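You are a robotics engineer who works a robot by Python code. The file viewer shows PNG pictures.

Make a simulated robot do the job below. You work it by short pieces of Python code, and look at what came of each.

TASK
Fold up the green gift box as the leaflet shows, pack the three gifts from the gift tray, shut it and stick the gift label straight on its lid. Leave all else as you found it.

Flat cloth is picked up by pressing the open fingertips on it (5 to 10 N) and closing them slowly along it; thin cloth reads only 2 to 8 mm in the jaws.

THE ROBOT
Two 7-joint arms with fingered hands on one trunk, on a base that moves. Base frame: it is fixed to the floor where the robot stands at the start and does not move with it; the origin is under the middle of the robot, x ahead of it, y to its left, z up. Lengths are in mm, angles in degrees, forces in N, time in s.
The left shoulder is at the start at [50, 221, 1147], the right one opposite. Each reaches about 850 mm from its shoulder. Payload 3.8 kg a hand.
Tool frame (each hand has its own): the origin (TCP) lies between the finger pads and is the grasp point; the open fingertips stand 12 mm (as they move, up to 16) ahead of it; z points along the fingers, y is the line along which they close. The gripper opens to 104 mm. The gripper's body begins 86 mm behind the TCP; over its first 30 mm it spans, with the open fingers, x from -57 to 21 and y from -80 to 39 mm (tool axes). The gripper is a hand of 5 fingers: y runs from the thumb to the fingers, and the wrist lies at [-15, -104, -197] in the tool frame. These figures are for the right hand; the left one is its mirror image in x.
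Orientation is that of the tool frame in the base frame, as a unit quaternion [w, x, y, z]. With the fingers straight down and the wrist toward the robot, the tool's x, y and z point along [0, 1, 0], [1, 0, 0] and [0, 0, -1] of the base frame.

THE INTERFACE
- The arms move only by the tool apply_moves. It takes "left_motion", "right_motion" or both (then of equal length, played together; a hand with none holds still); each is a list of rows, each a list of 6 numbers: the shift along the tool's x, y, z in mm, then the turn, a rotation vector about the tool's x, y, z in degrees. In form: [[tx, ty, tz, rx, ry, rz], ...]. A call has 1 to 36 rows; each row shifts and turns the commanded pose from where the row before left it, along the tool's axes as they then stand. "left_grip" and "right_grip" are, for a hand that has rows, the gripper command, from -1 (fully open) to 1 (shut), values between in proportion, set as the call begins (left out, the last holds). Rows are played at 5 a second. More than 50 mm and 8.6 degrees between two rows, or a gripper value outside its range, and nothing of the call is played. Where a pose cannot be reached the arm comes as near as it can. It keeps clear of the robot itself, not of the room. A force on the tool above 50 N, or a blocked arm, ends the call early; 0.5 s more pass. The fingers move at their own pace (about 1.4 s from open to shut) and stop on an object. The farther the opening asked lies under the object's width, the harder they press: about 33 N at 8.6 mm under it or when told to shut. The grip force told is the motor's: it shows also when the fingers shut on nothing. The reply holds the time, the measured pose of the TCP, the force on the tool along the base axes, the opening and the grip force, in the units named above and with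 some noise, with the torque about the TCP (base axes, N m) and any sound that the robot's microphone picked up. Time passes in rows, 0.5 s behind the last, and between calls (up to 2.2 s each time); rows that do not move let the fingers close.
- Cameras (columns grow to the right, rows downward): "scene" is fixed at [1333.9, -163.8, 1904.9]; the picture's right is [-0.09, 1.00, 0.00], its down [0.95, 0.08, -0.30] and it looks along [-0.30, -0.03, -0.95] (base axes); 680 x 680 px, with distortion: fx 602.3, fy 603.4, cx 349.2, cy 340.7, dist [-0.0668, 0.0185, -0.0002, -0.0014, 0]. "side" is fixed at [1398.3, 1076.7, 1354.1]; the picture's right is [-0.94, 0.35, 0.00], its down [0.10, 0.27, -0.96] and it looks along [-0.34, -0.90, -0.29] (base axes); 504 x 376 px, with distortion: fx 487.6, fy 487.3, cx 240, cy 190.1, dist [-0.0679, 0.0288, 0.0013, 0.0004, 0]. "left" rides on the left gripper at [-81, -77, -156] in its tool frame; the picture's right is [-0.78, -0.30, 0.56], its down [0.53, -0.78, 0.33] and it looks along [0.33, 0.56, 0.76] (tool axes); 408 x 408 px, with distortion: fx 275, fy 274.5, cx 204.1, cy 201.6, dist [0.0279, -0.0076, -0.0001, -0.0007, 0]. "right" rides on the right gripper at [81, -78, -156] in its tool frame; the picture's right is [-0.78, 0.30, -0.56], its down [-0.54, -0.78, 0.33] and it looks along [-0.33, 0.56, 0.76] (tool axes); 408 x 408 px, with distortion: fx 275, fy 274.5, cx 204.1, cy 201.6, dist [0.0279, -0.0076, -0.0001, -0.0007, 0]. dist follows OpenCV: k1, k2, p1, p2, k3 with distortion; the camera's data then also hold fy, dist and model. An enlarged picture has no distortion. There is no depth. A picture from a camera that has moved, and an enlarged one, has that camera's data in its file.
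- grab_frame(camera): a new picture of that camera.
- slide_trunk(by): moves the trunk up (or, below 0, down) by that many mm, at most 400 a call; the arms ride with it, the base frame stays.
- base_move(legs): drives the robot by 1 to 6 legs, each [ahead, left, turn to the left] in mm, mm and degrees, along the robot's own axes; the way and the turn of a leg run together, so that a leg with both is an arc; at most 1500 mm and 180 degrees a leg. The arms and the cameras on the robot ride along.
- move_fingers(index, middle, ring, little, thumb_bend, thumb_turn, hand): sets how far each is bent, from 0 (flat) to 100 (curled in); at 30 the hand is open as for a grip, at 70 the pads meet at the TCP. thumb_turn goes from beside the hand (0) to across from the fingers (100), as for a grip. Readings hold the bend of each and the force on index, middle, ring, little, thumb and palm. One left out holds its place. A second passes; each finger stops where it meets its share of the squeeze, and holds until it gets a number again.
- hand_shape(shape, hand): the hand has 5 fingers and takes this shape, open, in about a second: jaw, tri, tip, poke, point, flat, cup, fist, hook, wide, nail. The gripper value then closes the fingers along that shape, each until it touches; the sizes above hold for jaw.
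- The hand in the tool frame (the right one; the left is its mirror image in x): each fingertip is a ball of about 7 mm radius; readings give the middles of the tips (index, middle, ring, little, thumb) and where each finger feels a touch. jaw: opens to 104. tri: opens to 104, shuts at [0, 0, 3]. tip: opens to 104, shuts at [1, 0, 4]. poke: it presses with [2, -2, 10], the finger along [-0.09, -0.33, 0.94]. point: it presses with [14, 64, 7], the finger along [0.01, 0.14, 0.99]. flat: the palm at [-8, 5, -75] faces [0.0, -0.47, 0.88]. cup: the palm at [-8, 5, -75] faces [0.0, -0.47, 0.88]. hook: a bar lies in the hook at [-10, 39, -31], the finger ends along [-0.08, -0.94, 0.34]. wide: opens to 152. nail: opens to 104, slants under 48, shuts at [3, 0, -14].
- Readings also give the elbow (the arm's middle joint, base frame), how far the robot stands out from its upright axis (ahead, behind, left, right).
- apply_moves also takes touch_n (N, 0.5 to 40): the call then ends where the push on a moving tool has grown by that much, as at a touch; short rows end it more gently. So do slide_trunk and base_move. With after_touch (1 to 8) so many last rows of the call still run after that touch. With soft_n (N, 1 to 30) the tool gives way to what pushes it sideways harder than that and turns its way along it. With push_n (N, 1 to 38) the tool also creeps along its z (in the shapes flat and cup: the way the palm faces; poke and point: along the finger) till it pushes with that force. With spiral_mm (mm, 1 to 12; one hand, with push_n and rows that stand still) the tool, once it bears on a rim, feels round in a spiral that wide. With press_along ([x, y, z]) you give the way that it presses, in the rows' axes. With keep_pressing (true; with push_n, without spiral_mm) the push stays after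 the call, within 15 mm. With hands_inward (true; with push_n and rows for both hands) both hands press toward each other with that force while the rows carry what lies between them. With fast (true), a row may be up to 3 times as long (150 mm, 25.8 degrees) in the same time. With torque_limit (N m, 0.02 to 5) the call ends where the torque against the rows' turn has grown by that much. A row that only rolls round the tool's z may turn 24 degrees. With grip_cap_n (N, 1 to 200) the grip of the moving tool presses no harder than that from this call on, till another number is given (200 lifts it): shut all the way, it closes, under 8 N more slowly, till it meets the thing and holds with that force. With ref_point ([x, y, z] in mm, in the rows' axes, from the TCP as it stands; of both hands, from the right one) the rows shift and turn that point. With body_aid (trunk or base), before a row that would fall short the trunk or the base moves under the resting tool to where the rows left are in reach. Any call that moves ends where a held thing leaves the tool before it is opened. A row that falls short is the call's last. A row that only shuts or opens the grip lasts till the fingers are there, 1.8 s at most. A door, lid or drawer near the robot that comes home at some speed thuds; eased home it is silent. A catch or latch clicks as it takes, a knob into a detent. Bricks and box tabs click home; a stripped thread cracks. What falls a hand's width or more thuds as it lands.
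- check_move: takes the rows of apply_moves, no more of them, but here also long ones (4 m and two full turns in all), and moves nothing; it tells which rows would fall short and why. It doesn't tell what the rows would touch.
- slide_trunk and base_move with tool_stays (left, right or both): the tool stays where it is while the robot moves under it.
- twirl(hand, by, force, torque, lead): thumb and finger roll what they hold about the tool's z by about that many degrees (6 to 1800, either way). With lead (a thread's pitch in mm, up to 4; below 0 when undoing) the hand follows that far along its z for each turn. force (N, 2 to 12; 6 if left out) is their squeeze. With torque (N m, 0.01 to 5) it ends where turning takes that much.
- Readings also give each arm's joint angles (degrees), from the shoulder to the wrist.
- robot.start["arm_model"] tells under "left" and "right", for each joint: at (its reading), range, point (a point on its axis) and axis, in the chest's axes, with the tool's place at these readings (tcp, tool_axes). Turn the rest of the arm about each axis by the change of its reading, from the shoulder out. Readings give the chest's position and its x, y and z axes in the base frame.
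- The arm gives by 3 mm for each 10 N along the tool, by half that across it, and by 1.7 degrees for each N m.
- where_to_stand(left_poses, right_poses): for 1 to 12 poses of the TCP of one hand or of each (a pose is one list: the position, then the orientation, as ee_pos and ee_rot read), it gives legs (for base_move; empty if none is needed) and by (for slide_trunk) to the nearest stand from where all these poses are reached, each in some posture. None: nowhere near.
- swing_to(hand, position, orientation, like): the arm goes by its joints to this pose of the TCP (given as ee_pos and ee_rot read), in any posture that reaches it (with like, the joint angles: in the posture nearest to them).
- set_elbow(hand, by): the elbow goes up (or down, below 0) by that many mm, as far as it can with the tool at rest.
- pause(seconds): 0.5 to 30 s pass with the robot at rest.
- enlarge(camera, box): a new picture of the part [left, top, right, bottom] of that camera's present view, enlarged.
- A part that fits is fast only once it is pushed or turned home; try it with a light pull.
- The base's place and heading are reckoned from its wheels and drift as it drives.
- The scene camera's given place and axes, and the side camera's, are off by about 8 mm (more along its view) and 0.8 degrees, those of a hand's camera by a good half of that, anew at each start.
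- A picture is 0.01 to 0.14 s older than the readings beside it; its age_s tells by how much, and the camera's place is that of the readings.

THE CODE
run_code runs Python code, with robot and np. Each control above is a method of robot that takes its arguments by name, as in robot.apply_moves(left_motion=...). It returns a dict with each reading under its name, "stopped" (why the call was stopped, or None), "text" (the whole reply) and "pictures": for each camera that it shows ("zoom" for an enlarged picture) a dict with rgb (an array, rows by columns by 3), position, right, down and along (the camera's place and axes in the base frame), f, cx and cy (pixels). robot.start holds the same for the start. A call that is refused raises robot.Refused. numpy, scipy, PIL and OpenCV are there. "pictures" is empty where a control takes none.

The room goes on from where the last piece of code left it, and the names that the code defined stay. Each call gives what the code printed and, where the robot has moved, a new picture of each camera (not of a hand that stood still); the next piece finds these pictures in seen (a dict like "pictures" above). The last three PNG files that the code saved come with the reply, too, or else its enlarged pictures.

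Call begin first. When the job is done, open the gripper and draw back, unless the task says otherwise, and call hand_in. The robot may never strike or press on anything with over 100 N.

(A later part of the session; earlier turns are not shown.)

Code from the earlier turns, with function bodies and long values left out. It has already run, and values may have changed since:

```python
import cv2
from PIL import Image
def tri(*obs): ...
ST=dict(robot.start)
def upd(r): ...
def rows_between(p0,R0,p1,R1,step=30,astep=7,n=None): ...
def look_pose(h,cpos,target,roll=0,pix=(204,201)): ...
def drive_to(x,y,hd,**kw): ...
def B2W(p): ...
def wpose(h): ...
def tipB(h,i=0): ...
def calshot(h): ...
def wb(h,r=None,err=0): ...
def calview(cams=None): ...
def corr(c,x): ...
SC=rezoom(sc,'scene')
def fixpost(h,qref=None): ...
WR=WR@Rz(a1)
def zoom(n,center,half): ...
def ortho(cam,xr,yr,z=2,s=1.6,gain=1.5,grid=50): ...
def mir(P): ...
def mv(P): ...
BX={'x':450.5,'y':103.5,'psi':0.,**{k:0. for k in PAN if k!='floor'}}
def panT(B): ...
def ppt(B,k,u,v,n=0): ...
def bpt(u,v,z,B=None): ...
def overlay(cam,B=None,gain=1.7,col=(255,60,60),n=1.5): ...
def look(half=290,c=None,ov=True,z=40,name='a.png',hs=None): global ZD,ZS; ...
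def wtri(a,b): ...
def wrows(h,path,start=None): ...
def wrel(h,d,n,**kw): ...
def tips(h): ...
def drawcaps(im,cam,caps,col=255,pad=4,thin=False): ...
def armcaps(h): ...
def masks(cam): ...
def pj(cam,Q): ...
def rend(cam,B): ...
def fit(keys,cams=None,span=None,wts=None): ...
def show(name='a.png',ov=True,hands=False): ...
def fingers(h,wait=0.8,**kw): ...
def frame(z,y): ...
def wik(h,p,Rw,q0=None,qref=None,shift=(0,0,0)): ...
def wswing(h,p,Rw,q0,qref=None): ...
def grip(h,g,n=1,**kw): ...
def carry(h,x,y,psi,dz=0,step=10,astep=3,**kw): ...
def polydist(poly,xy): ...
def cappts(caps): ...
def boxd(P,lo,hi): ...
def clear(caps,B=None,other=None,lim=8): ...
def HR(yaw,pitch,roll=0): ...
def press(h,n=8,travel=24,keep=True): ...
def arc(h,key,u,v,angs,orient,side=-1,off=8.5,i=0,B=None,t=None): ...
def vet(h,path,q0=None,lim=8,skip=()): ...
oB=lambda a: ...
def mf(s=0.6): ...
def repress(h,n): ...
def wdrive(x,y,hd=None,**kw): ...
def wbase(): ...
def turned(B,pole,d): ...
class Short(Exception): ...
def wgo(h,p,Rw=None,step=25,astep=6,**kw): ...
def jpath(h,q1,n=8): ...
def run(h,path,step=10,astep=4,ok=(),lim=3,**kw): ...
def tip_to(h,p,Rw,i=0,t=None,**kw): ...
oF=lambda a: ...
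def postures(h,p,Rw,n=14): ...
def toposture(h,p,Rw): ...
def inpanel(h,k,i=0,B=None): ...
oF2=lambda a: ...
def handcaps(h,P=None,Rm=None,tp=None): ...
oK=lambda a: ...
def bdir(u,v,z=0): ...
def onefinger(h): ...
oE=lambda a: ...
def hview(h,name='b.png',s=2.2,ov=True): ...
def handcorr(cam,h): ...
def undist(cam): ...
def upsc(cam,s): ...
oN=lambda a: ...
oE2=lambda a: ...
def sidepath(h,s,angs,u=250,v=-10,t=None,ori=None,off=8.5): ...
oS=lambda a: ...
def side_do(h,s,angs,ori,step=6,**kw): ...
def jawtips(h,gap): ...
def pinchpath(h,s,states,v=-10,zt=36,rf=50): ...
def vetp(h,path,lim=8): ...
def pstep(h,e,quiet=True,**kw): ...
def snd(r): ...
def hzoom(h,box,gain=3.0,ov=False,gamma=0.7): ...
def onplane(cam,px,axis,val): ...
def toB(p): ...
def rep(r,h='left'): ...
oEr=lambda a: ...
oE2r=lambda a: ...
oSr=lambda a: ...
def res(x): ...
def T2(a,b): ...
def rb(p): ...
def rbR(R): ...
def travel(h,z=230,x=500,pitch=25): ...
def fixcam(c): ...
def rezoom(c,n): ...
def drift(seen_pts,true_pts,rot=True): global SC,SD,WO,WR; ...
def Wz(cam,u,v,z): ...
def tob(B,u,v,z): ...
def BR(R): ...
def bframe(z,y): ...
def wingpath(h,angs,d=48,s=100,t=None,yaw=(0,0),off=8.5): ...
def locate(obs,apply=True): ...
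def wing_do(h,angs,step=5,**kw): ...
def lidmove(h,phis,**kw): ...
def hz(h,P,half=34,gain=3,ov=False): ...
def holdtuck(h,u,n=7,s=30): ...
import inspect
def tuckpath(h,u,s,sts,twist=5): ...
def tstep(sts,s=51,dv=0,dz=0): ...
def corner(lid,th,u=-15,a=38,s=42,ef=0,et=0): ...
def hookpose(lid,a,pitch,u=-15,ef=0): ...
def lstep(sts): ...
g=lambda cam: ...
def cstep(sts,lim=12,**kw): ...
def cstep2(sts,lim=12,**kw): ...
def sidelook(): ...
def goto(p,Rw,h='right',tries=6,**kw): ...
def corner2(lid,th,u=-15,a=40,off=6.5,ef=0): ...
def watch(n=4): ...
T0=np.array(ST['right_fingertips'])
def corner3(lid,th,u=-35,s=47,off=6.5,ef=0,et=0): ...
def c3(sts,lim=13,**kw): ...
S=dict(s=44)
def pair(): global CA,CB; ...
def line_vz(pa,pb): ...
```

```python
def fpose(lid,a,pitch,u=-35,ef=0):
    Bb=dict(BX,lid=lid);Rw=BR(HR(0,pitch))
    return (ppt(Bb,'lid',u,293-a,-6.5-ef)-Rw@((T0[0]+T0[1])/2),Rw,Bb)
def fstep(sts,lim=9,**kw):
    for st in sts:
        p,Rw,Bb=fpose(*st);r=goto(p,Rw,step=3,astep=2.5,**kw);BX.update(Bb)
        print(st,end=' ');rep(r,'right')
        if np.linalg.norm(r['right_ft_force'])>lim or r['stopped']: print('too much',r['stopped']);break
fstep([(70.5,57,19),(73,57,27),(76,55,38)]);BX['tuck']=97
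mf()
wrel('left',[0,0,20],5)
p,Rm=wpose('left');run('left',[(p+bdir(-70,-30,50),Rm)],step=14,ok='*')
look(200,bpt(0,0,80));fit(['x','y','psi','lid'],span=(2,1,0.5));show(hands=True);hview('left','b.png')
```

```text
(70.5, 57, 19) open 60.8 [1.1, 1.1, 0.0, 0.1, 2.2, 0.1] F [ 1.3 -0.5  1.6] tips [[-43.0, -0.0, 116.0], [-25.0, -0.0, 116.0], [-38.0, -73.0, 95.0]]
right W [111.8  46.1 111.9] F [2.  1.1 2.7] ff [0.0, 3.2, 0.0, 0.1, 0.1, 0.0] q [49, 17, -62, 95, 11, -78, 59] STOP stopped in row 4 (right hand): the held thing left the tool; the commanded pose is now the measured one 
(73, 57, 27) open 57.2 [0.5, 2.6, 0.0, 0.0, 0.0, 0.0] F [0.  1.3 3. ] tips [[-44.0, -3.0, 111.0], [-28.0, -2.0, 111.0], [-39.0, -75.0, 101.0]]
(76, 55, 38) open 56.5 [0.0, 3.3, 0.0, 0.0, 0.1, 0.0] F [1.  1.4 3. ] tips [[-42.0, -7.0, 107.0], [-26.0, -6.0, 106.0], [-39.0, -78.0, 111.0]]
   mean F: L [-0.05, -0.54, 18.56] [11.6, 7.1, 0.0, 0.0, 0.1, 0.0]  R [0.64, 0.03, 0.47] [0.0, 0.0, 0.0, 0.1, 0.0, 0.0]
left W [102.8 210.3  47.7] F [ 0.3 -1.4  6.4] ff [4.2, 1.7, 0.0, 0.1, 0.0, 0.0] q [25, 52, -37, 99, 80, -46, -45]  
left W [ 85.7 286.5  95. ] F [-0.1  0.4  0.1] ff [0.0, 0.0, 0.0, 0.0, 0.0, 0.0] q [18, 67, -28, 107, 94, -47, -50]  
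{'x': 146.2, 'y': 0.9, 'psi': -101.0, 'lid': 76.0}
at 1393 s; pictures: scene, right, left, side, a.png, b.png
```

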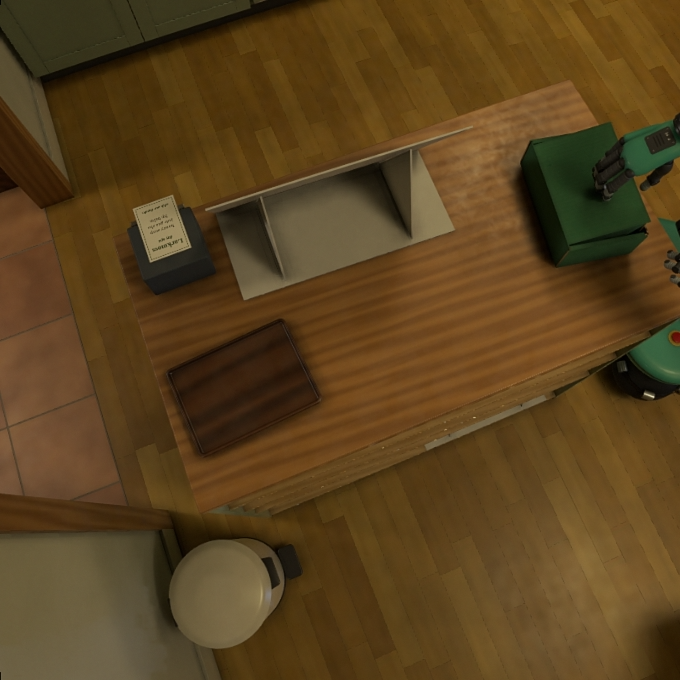

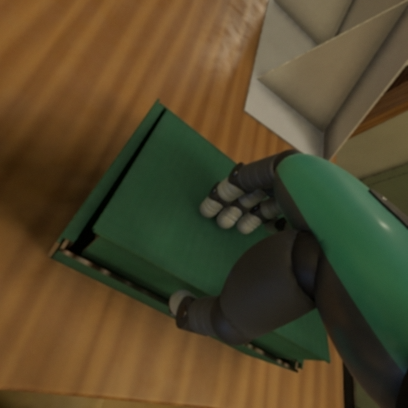

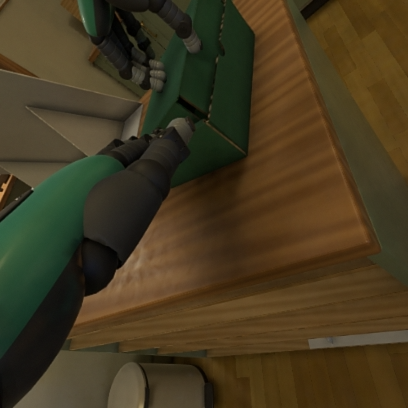

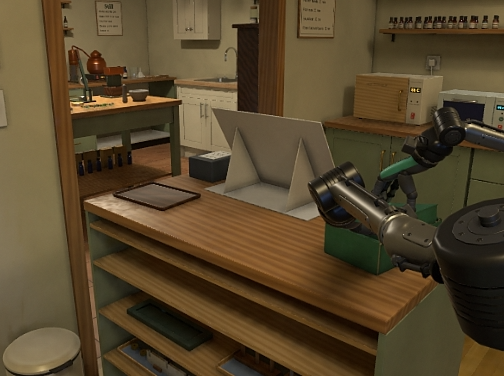

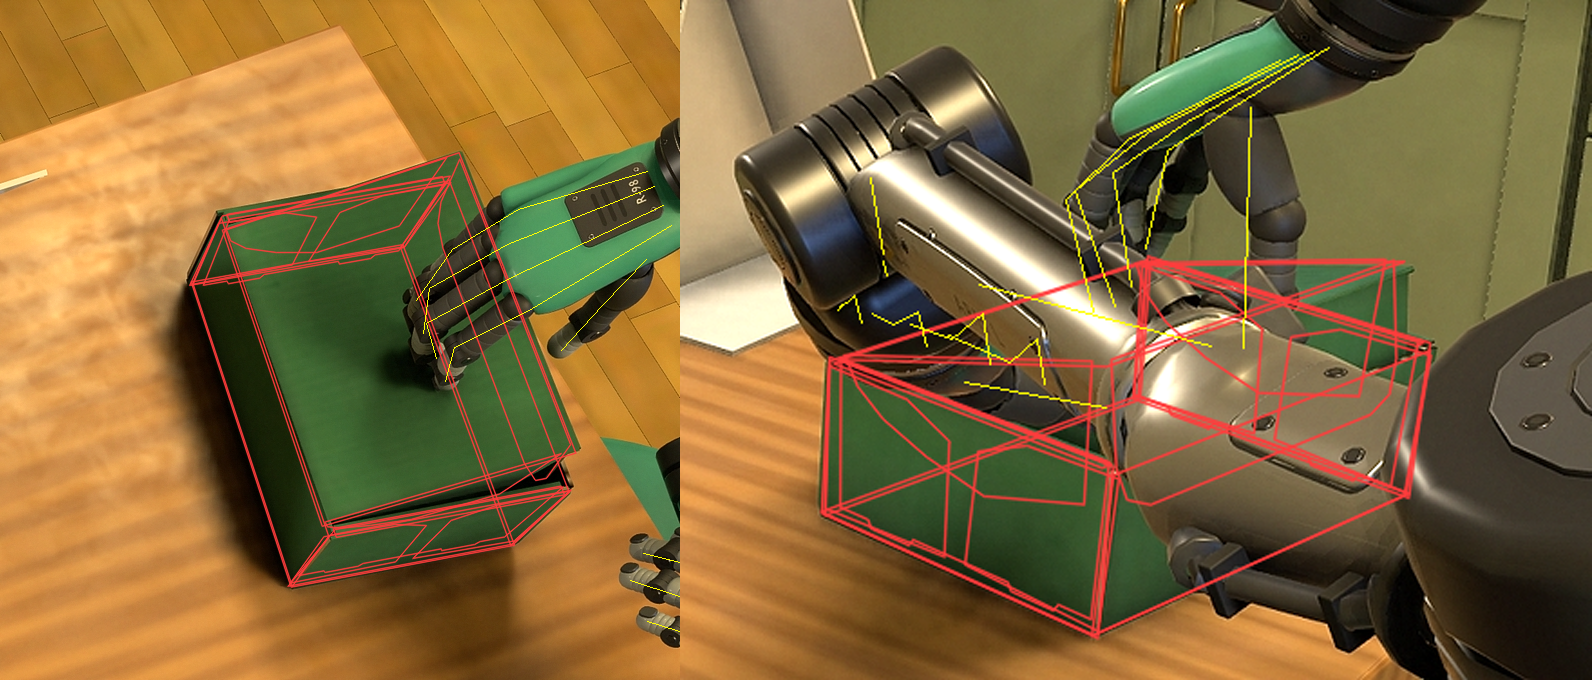

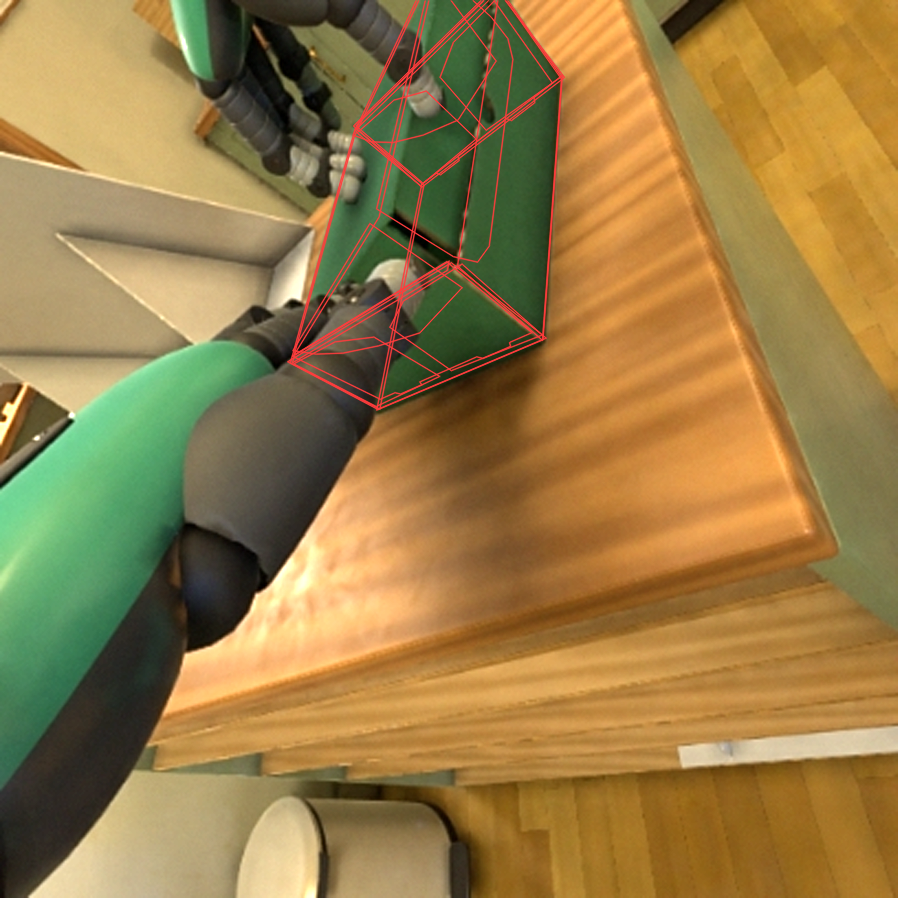

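```python
run('left',[(rb([400,300,300]),rbR(HR(-20,25)))],step=22,astep=6)
wrel('right',[0,0,10],3)
r=fingers('right',thumb_bend=22,ring=46,little=40);T0=np.array(ST['right_fingertips']);print(T0)
p,Rw,Bb=fpose(77,32,44,u=-8,ef=6);goto(p,Rw,step=8,astep=3)
fstep([(79,32,44,-8),(83,32,44,-8),(86,32,44,-8),(89,32,44,-8),(91,32,44,-8)])
mf();BX['tuck']=90
look(200,bpt(0,0,60));show(hands=True)
```

```text
left W [ 49.1 355.  299.9] F [ 0.3 -0.3  0.3] ff [0.1, 0.1, 0.0, 0.0, 0.0, 0.1] q [26, 122, -25, 132, 108, -27, 9]  
right W [106.8  46.2 122.3] F [-0.1 -0.8 -0.1] ff [0.0, 0.1, 0.0, 0.0, 0.0, 0.1] q [53, 12, -57, 88, 23, -86, 52]  
[[  5.2  38.    3.9]
 [-11.2  39.2   4.8]
 [-26.8  38.6  -0.1]
 [-41.8  46.  -13.7]
 [ -3.8 -66.2  -1.6]]
(79, 32, 44, -8) open 89.5 [0.0, 1.6, 0.0, 0.0, 0.0, 0.0] F [0.7 0.4 1.3] tips [[-17.0, -30.0, 109.0], [-1.0, -29.0, 108.0], [-8.0, -132.0, 131.0]]
(83, 32, 44, -8) open 89.6 [1.2, 0.4, 0.0, 0.0, 0.1, 0.0] F [-0.3  0.3  1.1] tips [[-15.0, -35.0, 100.0], [-0.0, -34.0, 101.0], [-7.0, -137.0, 123.0]]
(86, 32, 44, -8) open 90.0 [1.3, 0.1, 0.0, 0.1, 0.1, 0.0] F [0.6 1.5 1.7] tips [[-17.0, -36.0, 92.0], [-1.0, -35.0, 94.0], [-7.0, -138.0, 115.0]]
(89, 32, 44, -8) open 92.1 [1.4, 0.0, 0.0, 0.0, 0.1, 0.1] F [ 0.7 -0.   1.2] tips [[-15.0, -34.0, 87.0], [-0.0, -36.0, 88.0], [-7.0, -139.0, 111.0]]
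(91, 32, 44, -8) open 87.1 [0.0, 1.2, 0.1, 0.1, 0.0, 0.1] F [ 0.1 -0.4  1.6] tips [[-16.0, -36.0, 85.0], [1.0, -33.0, 84.0], [-8.0, -136.0, 106.0]]
   mean F: L [0.02, -0.05, 0.01] [0.0, 0.0, 0.0, 0.0, 0.1, 0.1]  R [-0.29, 0.29, -0.14] [0.0, 0.0, 0.1, 0.0, 0.0, 0.0]
at 1406 s; pictures: scene, right, left, side, a.png
```

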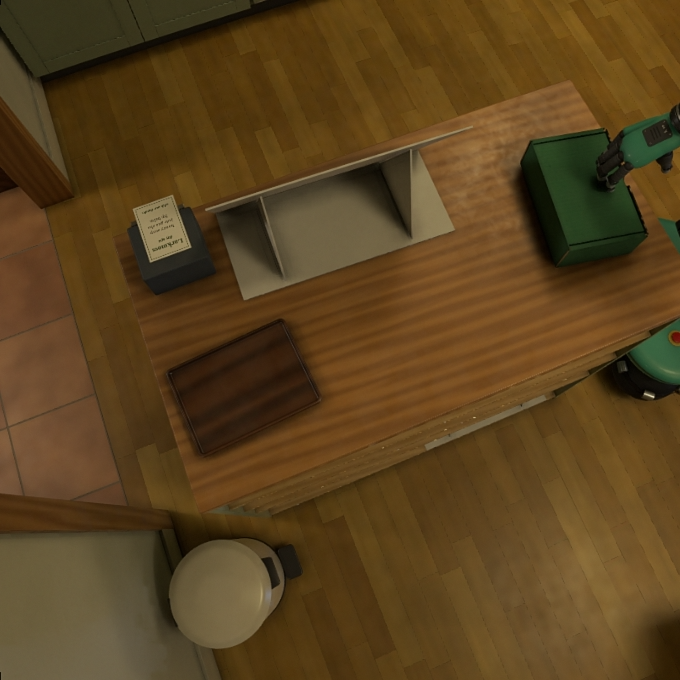

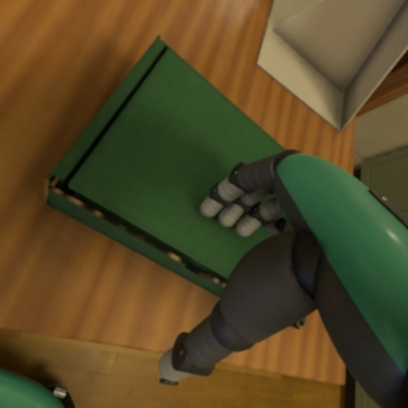

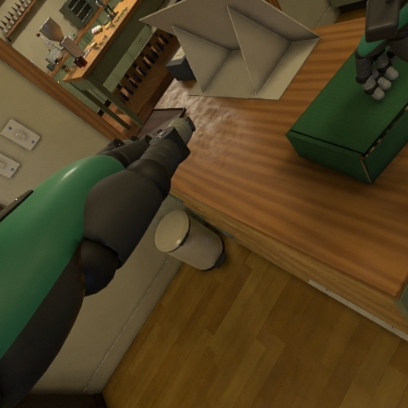

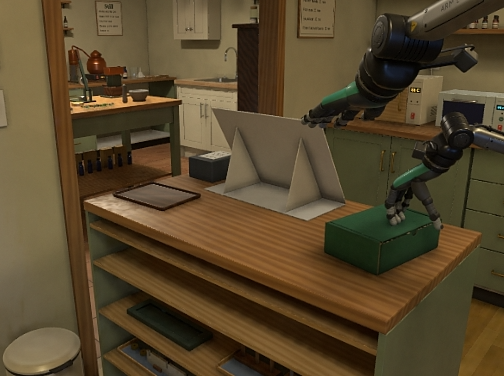

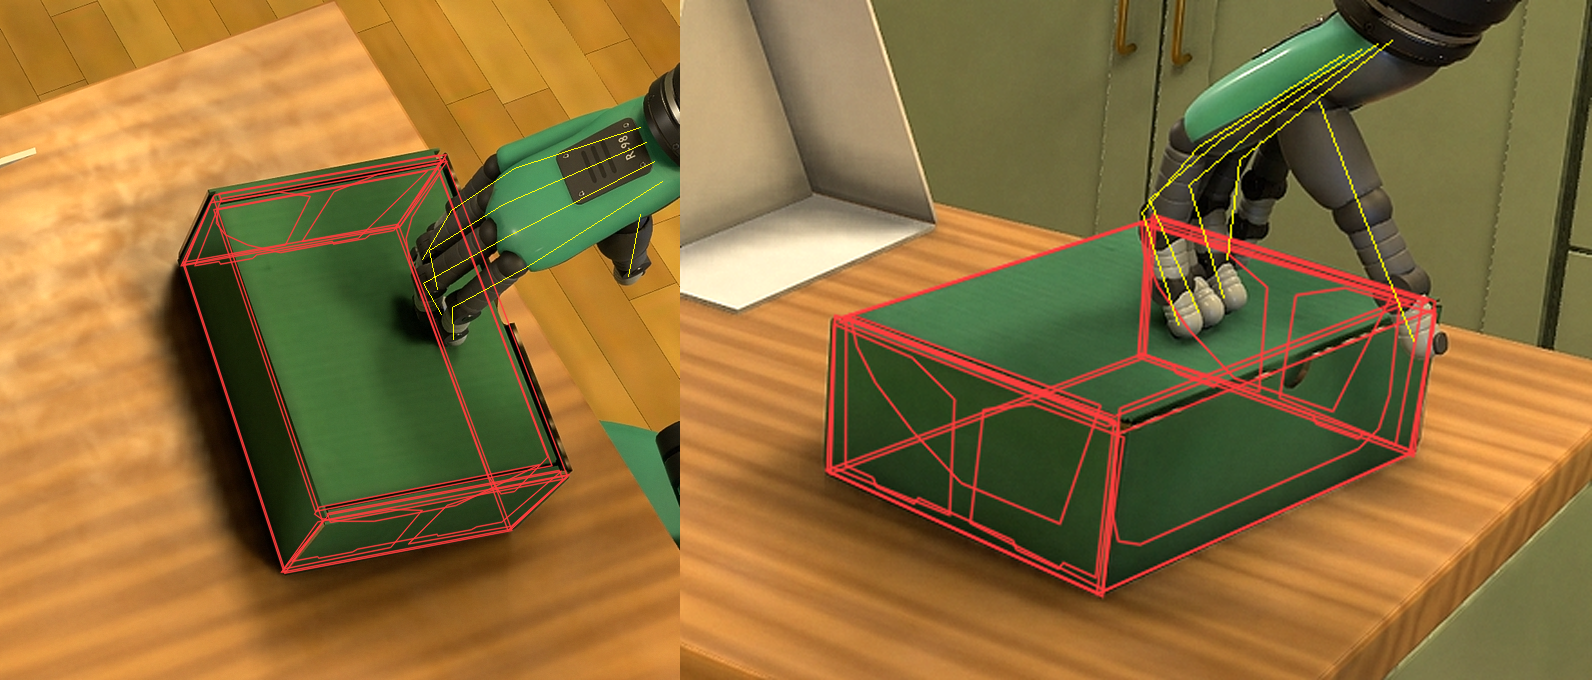

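```python
wrel('right',[0,0,30],4)
upd(robot.hand_shape(shape='jaw',hand='right'))
run('right',[(bpt(120,-110,230),BR(HR(15,25)))],step=20,astep=5)
look(170,bpt(0,0,50),ov=False);fit(['x','y','psi','lid'],span=(2,1,0.5));show(ov=False)
im,cam=hz('right',bpt(0,0,60),half=130,gain=3.5);Image.fromarray(cv2.resize(im,(900,900),interpolation=cv2.INTER_CUBIC)).save('b.png')
```

```text
right W [ 77.6  25.9 123.3] F [-1.   0.4  0.4] ff [0.0, 0.0, 0.0, 0.0, 0.1, 0.0] q [52, 16, -54, 92, 28, -92, 50]  
right W [ 14.8 -93.8 231.7] F [ 0.1 -0.4 -0.4] ff [0.0, 0.1, 0.0, 0.0, 0.0, 0.0] q [42, 49, -36, 126, 42, -78, 35]  
{'x': 146.7, 'y': -0.1, 'psi': -100.8, 'lid': 91.0}
at 1411 s; pictures: scene, right, side, a.png, b.png
```

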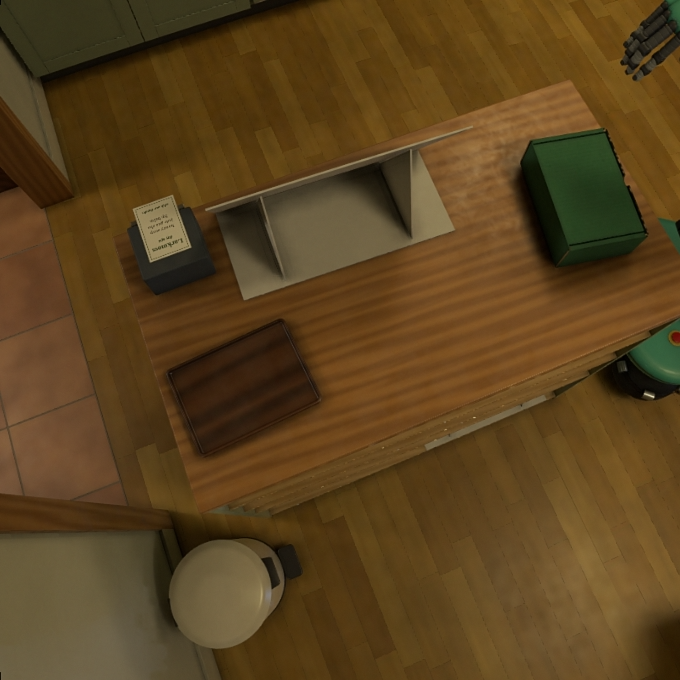

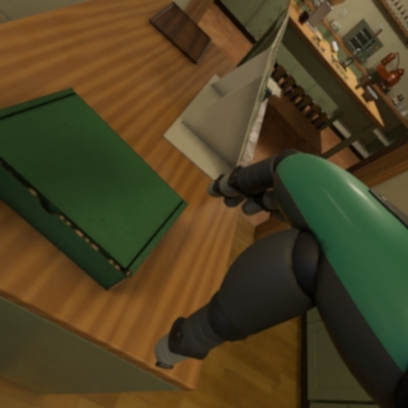

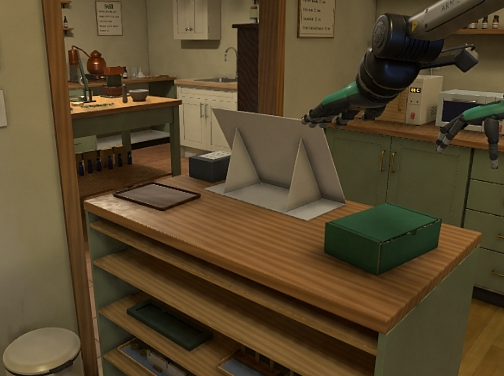

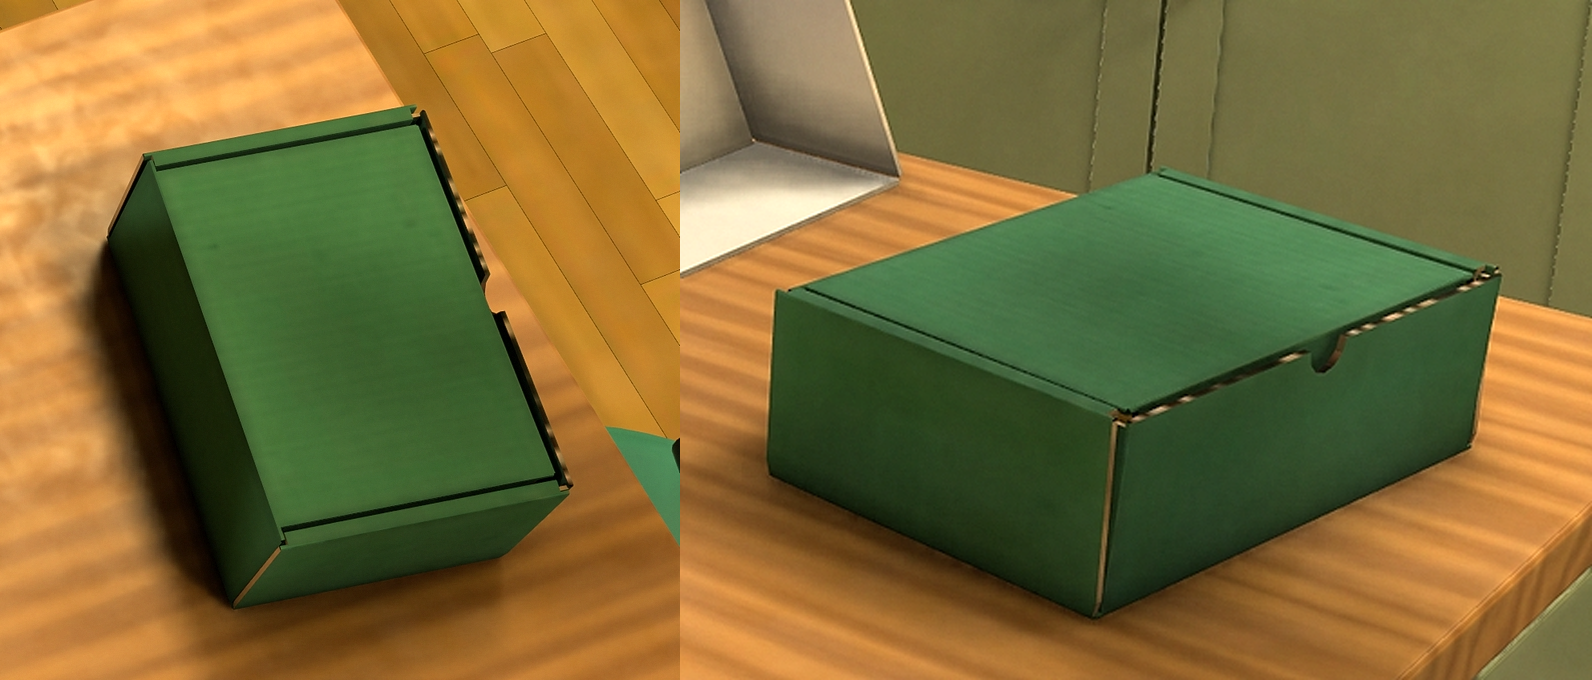

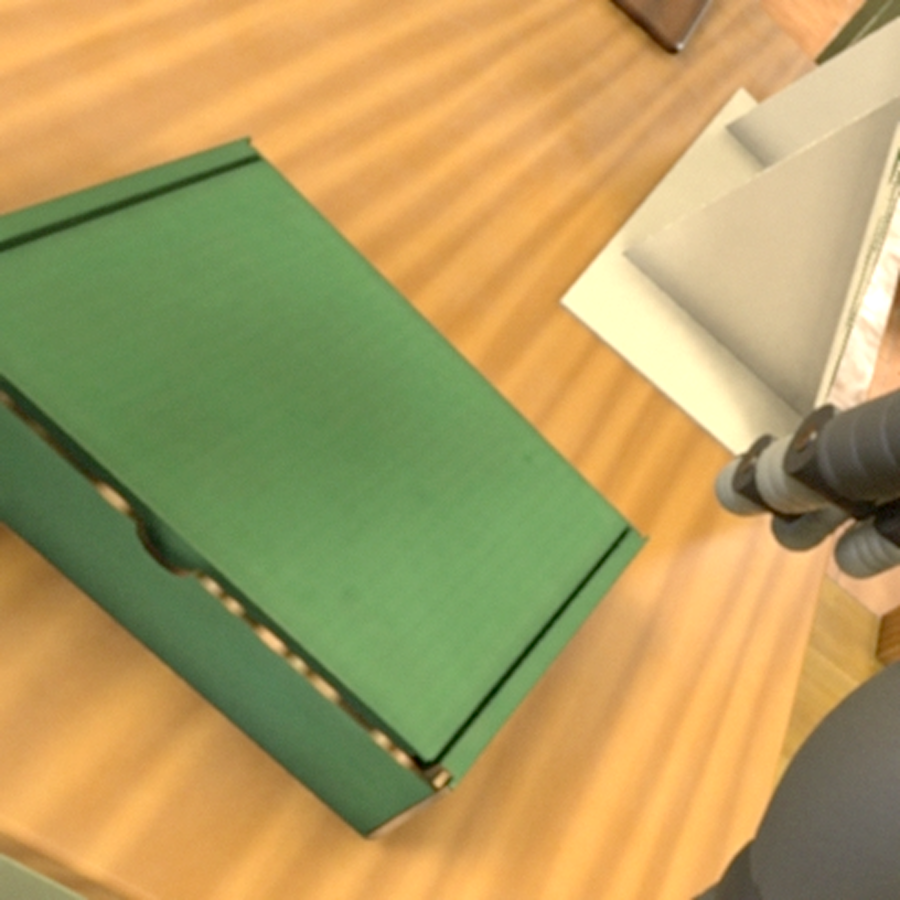

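```python
import linecache,re
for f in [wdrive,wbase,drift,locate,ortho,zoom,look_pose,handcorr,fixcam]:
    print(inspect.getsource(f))
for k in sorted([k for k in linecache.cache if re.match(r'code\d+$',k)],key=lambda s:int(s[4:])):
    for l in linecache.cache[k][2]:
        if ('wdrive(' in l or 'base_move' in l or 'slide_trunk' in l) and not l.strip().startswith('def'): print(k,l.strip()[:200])
print(wbase())
a=zoom('scene',np.array([885,-215,80.]),110);b=zoom('side',np.array([885,-215,60.]),130)
Image.fromarray(np.hstack([np.clip(a['rgb']*1.5,0,255).astype(np.uint8),cv2.resize(np.clip(b['rgb']*1.7,0,255).astype(np.uint8),(912,680))])).save('a.png');DZ=a
```

```text
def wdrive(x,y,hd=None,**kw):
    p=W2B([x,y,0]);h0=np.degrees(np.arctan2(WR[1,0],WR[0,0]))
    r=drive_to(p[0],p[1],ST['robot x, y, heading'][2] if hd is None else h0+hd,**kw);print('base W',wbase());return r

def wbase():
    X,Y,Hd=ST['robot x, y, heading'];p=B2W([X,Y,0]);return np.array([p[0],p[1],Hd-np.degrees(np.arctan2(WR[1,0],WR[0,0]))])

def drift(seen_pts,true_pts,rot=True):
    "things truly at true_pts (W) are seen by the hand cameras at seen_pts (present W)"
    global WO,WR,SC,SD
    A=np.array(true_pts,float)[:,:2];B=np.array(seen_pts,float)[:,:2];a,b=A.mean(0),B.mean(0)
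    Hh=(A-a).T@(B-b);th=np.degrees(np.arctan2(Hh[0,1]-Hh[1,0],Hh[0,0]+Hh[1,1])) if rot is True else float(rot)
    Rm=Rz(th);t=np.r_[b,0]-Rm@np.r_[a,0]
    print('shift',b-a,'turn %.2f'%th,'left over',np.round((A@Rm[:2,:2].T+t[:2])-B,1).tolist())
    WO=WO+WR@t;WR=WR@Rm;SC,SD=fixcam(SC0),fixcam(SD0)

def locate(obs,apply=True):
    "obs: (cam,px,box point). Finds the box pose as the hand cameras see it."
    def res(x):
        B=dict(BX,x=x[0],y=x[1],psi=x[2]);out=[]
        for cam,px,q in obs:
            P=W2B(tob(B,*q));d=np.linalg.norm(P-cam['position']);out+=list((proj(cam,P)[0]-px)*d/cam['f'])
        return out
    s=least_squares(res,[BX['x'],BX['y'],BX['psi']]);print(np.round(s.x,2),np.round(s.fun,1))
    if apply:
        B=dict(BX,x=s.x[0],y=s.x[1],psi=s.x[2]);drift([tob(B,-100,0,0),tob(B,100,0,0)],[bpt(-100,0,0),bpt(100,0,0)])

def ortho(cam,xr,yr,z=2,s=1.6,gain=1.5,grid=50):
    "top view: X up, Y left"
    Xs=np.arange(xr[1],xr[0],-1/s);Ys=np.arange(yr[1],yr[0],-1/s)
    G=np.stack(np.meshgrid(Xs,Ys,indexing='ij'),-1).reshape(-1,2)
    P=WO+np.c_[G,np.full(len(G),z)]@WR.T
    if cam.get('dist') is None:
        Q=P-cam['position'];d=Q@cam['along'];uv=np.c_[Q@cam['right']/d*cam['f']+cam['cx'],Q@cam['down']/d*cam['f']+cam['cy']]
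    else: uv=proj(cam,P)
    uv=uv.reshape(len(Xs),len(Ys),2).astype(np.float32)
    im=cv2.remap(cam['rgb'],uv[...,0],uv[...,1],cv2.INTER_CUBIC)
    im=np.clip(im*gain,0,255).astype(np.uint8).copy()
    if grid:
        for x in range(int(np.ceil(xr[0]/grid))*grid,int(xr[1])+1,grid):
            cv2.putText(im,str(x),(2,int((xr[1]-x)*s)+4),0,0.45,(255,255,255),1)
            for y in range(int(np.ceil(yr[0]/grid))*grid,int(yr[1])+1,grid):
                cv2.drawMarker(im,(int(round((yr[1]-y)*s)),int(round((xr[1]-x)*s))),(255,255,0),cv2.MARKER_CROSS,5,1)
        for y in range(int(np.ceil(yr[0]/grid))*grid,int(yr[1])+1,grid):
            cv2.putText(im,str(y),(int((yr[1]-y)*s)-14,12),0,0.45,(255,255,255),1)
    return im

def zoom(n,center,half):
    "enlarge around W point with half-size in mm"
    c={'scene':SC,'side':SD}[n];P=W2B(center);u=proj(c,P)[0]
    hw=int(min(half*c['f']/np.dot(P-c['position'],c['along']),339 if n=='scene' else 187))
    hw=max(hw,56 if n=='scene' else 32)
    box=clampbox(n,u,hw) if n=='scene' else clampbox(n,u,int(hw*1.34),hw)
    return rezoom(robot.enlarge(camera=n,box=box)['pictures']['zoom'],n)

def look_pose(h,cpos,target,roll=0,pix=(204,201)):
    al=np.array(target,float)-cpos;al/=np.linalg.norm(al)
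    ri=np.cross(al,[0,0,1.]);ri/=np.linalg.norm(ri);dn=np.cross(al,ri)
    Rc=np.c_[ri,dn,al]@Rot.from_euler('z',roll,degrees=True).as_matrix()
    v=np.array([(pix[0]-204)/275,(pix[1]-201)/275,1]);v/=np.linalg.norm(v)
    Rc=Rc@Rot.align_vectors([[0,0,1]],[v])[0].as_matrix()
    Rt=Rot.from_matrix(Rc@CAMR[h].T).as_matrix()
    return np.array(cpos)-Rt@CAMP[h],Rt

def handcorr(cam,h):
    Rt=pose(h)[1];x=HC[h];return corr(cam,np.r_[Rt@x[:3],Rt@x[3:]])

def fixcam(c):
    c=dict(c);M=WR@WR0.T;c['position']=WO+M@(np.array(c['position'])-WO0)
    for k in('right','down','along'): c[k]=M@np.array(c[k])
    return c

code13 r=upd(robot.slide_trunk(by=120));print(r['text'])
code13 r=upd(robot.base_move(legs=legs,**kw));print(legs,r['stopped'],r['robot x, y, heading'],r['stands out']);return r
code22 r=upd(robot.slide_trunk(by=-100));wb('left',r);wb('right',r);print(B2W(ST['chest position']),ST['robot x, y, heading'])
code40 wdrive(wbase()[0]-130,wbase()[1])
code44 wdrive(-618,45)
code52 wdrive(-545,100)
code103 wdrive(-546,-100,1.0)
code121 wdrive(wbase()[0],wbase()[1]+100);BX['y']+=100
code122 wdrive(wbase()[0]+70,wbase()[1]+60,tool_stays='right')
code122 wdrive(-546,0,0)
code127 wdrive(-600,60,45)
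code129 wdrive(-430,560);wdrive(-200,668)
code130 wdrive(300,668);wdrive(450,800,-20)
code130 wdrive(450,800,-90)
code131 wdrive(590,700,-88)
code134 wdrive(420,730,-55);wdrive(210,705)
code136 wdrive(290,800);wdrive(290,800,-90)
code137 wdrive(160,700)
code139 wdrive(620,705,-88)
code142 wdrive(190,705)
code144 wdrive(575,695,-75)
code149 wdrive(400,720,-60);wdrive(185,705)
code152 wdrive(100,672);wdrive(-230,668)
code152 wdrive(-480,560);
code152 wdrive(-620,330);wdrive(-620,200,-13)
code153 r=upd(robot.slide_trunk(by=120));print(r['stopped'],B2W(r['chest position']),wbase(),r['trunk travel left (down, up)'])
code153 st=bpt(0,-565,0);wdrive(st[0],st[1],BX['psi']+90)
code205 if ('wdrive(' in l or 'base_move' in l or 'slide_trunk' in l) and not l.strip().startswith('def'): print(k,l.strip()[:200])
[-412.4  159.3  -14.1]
at 1411 s; pictures: a.png
```

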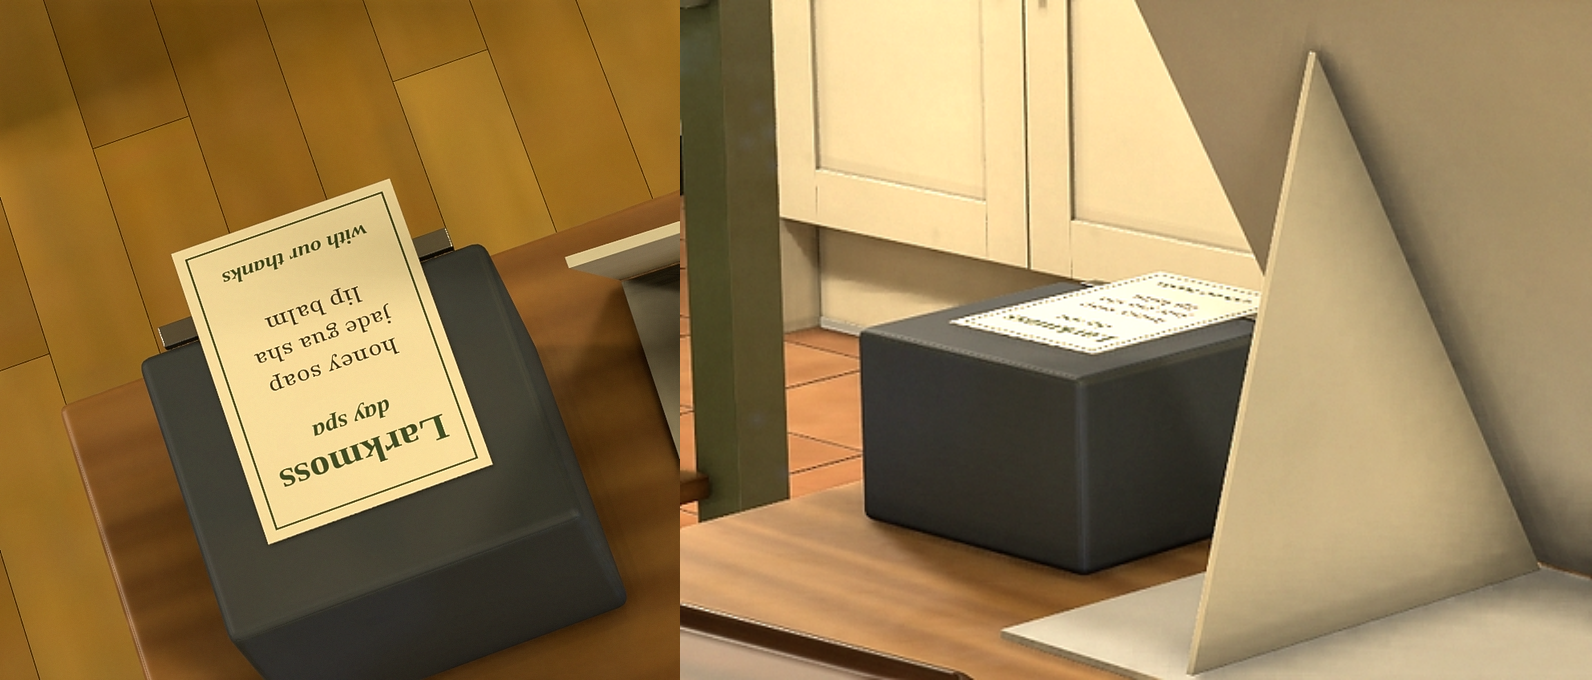

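```python
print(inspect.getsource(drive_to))
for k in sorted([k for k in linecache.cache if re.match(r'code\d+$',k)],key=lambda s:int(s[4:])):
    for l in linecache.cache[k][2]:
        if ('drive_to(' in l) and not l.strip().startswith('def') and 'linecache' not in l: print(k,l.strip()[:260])
print('start W',B2W([0,0,0]),-np.degrees(np.arctan2(WR[1,0],WR[0,0])))
k=b['rgb'].shape[1]/912
for nm,pa,pb in(('far, +X',(268,544),(949-680,323)),('far, -X',(493,465),(1093-680,353)),('near, +X',(172,253),(1158-680,271))):
    P,e=tri((a,*pa),(b,pb[0]*k,pb[1]*k));print(nm,B2W(P),e)
for pa in((268,544),(493,465),(172,253),(389,179),(160,328),(447,230)): print(Wz(a,*pa,76))
```

```text
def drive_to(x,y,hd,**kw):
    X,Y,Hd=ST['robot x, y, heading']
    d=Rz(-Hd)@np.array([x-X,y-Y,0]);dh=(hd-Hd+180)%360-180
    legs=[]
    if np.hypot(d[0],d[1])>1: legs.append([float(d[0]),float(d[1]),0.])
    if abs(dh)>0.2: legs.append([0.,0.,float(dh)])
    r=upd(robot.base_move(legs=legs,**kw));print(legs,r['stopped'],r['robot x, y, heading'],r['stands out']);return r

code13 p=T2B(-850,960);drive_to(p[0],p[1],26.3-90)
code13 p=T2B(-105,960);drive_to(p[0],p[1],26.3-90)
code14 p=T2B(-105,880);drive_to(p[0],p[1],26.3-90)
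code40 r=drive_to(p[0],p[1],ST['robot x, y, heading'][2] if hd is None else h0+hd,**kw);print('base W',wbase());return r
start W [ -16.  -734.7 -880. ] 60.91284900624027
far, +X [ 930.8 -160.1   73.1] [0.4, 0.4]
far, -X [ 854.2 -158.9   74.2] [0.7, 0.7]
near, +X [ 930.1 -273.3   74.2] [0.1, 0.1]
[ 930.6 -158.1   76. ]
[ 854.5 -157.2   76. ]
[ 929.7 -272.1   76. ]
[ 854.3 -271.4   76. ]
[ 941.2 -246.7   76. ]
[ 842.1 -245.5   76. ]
at 1411 s; pictures: none, as the robot has not moved
```

```python
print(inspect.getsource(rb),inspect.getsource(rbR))
BX['lid']=92
wdrive(-580,130)
upd(robot.hand_shape(shape='jaw',hand='left'))
for h,s in(('left',1),('right',-1)):
    p,Rw=rb([450,230*s,230]),rbR(HR(-8*s,5))
    print(postures(h,p,Rw)[:2]);toposture(h,p,Rw)
print(ST['stands out'],ST['trunk travel left (down, up)'],B2W(ST['chest position']))
```

```text
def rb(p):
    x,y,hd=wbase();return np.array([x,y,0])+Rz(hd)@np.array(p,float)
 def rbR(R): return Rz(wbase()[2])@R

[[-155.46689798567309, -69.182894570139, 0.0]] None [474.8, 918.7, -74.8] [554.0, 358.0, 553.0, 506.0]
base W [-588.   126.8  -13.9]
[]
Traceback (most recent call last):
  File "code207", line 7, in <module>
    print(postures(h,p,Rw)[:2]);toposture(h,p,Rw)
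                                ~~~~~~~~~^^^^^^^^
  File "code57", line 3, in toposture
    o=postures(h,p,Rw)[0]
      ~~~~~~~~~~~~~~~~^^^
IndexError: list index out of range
at 1414 s; pictures: scene, right, left, side
```

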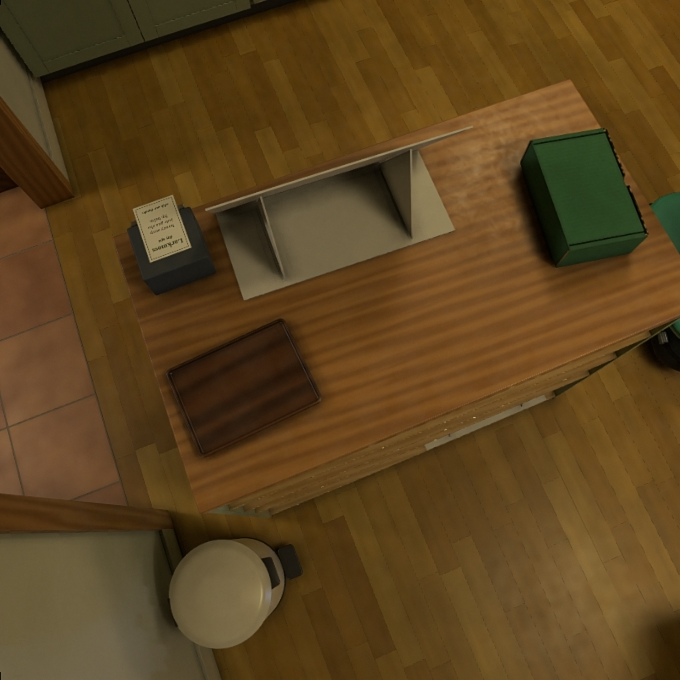

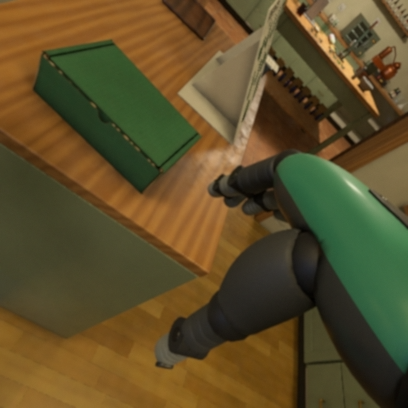

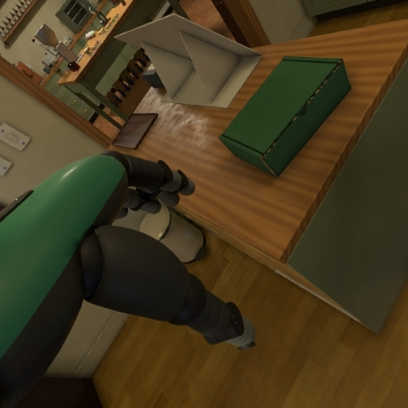

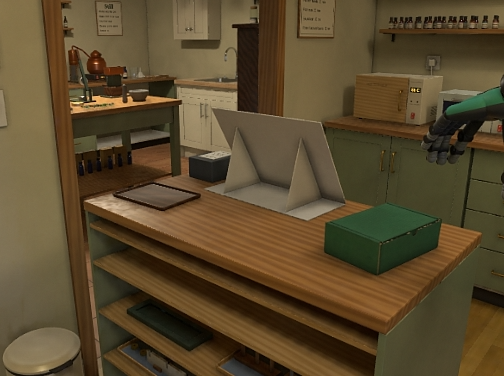

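```python
for h,s in(('left',1),('right',-1)):
    p,Rw=rb([520,190*s,150]),rbR(HR(-8*s,15))
    o=postures(h,p,Rw);print(o[:1])
    print(robot.check_move(**{h+'_motion':rows_between(*wpose(h),p,Rw,40,8)})['text'][:200])
    toposture(h,p,Rw)
print(ST['stands out'],ST['trunk travel left (down, up)'],B2W(ST['chest position']))
for px in((70,200),(45,75),(0,195),(170,510),(300,5),(679,0)): print(px,Wz(SC,*px,-880))
```

```text
[(np.float64(0.3), array([ 21.,  50., -31., 121.,  20., -58.,  42.]), array([-376.4,  522.2,  237.1]))]
every row is in reach
left fingertips at the last pose, as now bent (base frame): [[795.0, 410.0, 1048.0], [812.0, 410.0, 1047.0], [829.0, 413.0, 1051.0], [844.0, 424.0, 1069.0], [782.0, 517.0, 1009.0
left W [-35.4 186.3 149.6] F [ 0.2  0.4 -0.4] ff [0.0, 0.0, 0.0, 0.0, 0.0, 0.0] q [23, 51, -32, 121, 20, -58, 43]  
[(np.float64(0.3), array([ 22.,  50., -31., 121.,  20., -59.,  42.]), array([-582.6, -324.6,  234.1]))]
every row is in reach
right fingertips at the last pose, as now bent (base frame): [[455.0, 321.0, 1047.0], [441.0, 312.0, 1046.0], [425.0, 306.0, 1051.0], [408.0, 307.0, 1068.0], [406.0, 420.0, 1008.
right W [-128.7 -183.1  149.3] F [ 0.2  0.6 -0.5] ff [0.0, 0.1, 0.0, 0.0, 0.1, 0.0] q [22, 50, -31, 121, 20, -59, 42]  
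[589.0, 357.0, 518.0, 515.0] [-364.0, 92.0] [-608.4  130.   414.8]
(70, 200) [ 1290.3 -1047.1  -880. ]
(45, 75) [ 1250.1 -1640.6  -880. ]
(0, 195) [ 1528.9 -1171.9  -880. ]
(170, 510) [1271.6  129.2 -880. ]
(300, 5) [  193.3 -1573.9  -880. ]
(679, 0) [-1301.  -1024.1  -880. ]
at 1418 s; pictures: scene, right, left, side
```

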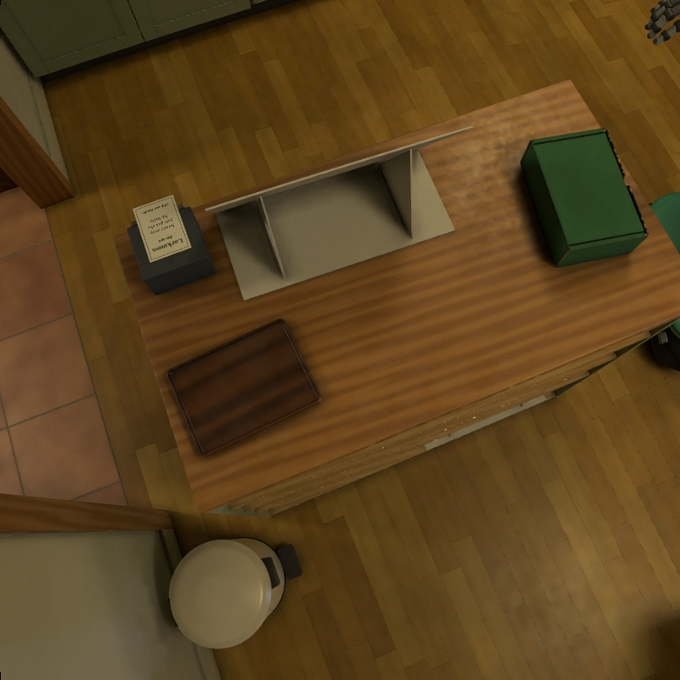

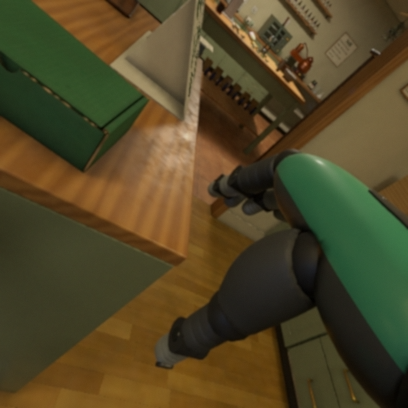

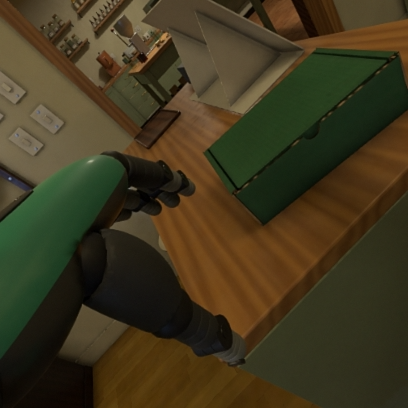

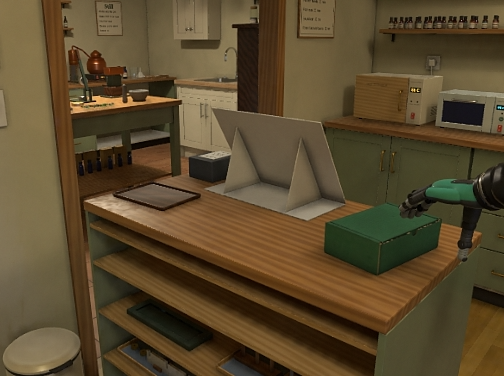

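```python
r=wdrive(-620,-300)
if not r['stopped']: r=wdrive(-520,-860,90)
if not r['stopped']: r=wdrive(100,-900)
if not r['stopped']: r=wdrive(620,-920)
```

```text
[[71.0179295044957, -422.16686914334446, 0.0]] None [89.3, 734.4, -75.2] [588.0, 366.0, 519.0, 513.0]
base W [-614.3 -299.6  -14.3]
[[229.69824142560623, -519.7566314984617, 0.0], [0.0, 0.0, 104.28715099375972]] None [-349.1, 385.2, 27.3] [588.0, 352.0, 518.0, 514.0]
base W [-522.3 -852.5   88.2]
[[-28.06674753423233, -623.4702619694671, 0.0]] None [-90.8, -177.0, 27.6] [589.0, 350.0, 518.0, 514.0]
base W [  94.6 -900.1   88.5]
[[-6.270008661254076, -525.7656448553915, 0.0]] None [150.7, -650.9, 27.8] [589.0, 349.0, 519.0, 513.0]
base W [ 626.1 -919.4   88.7]
at 1436 s; pictures: scene, right, left, side
```

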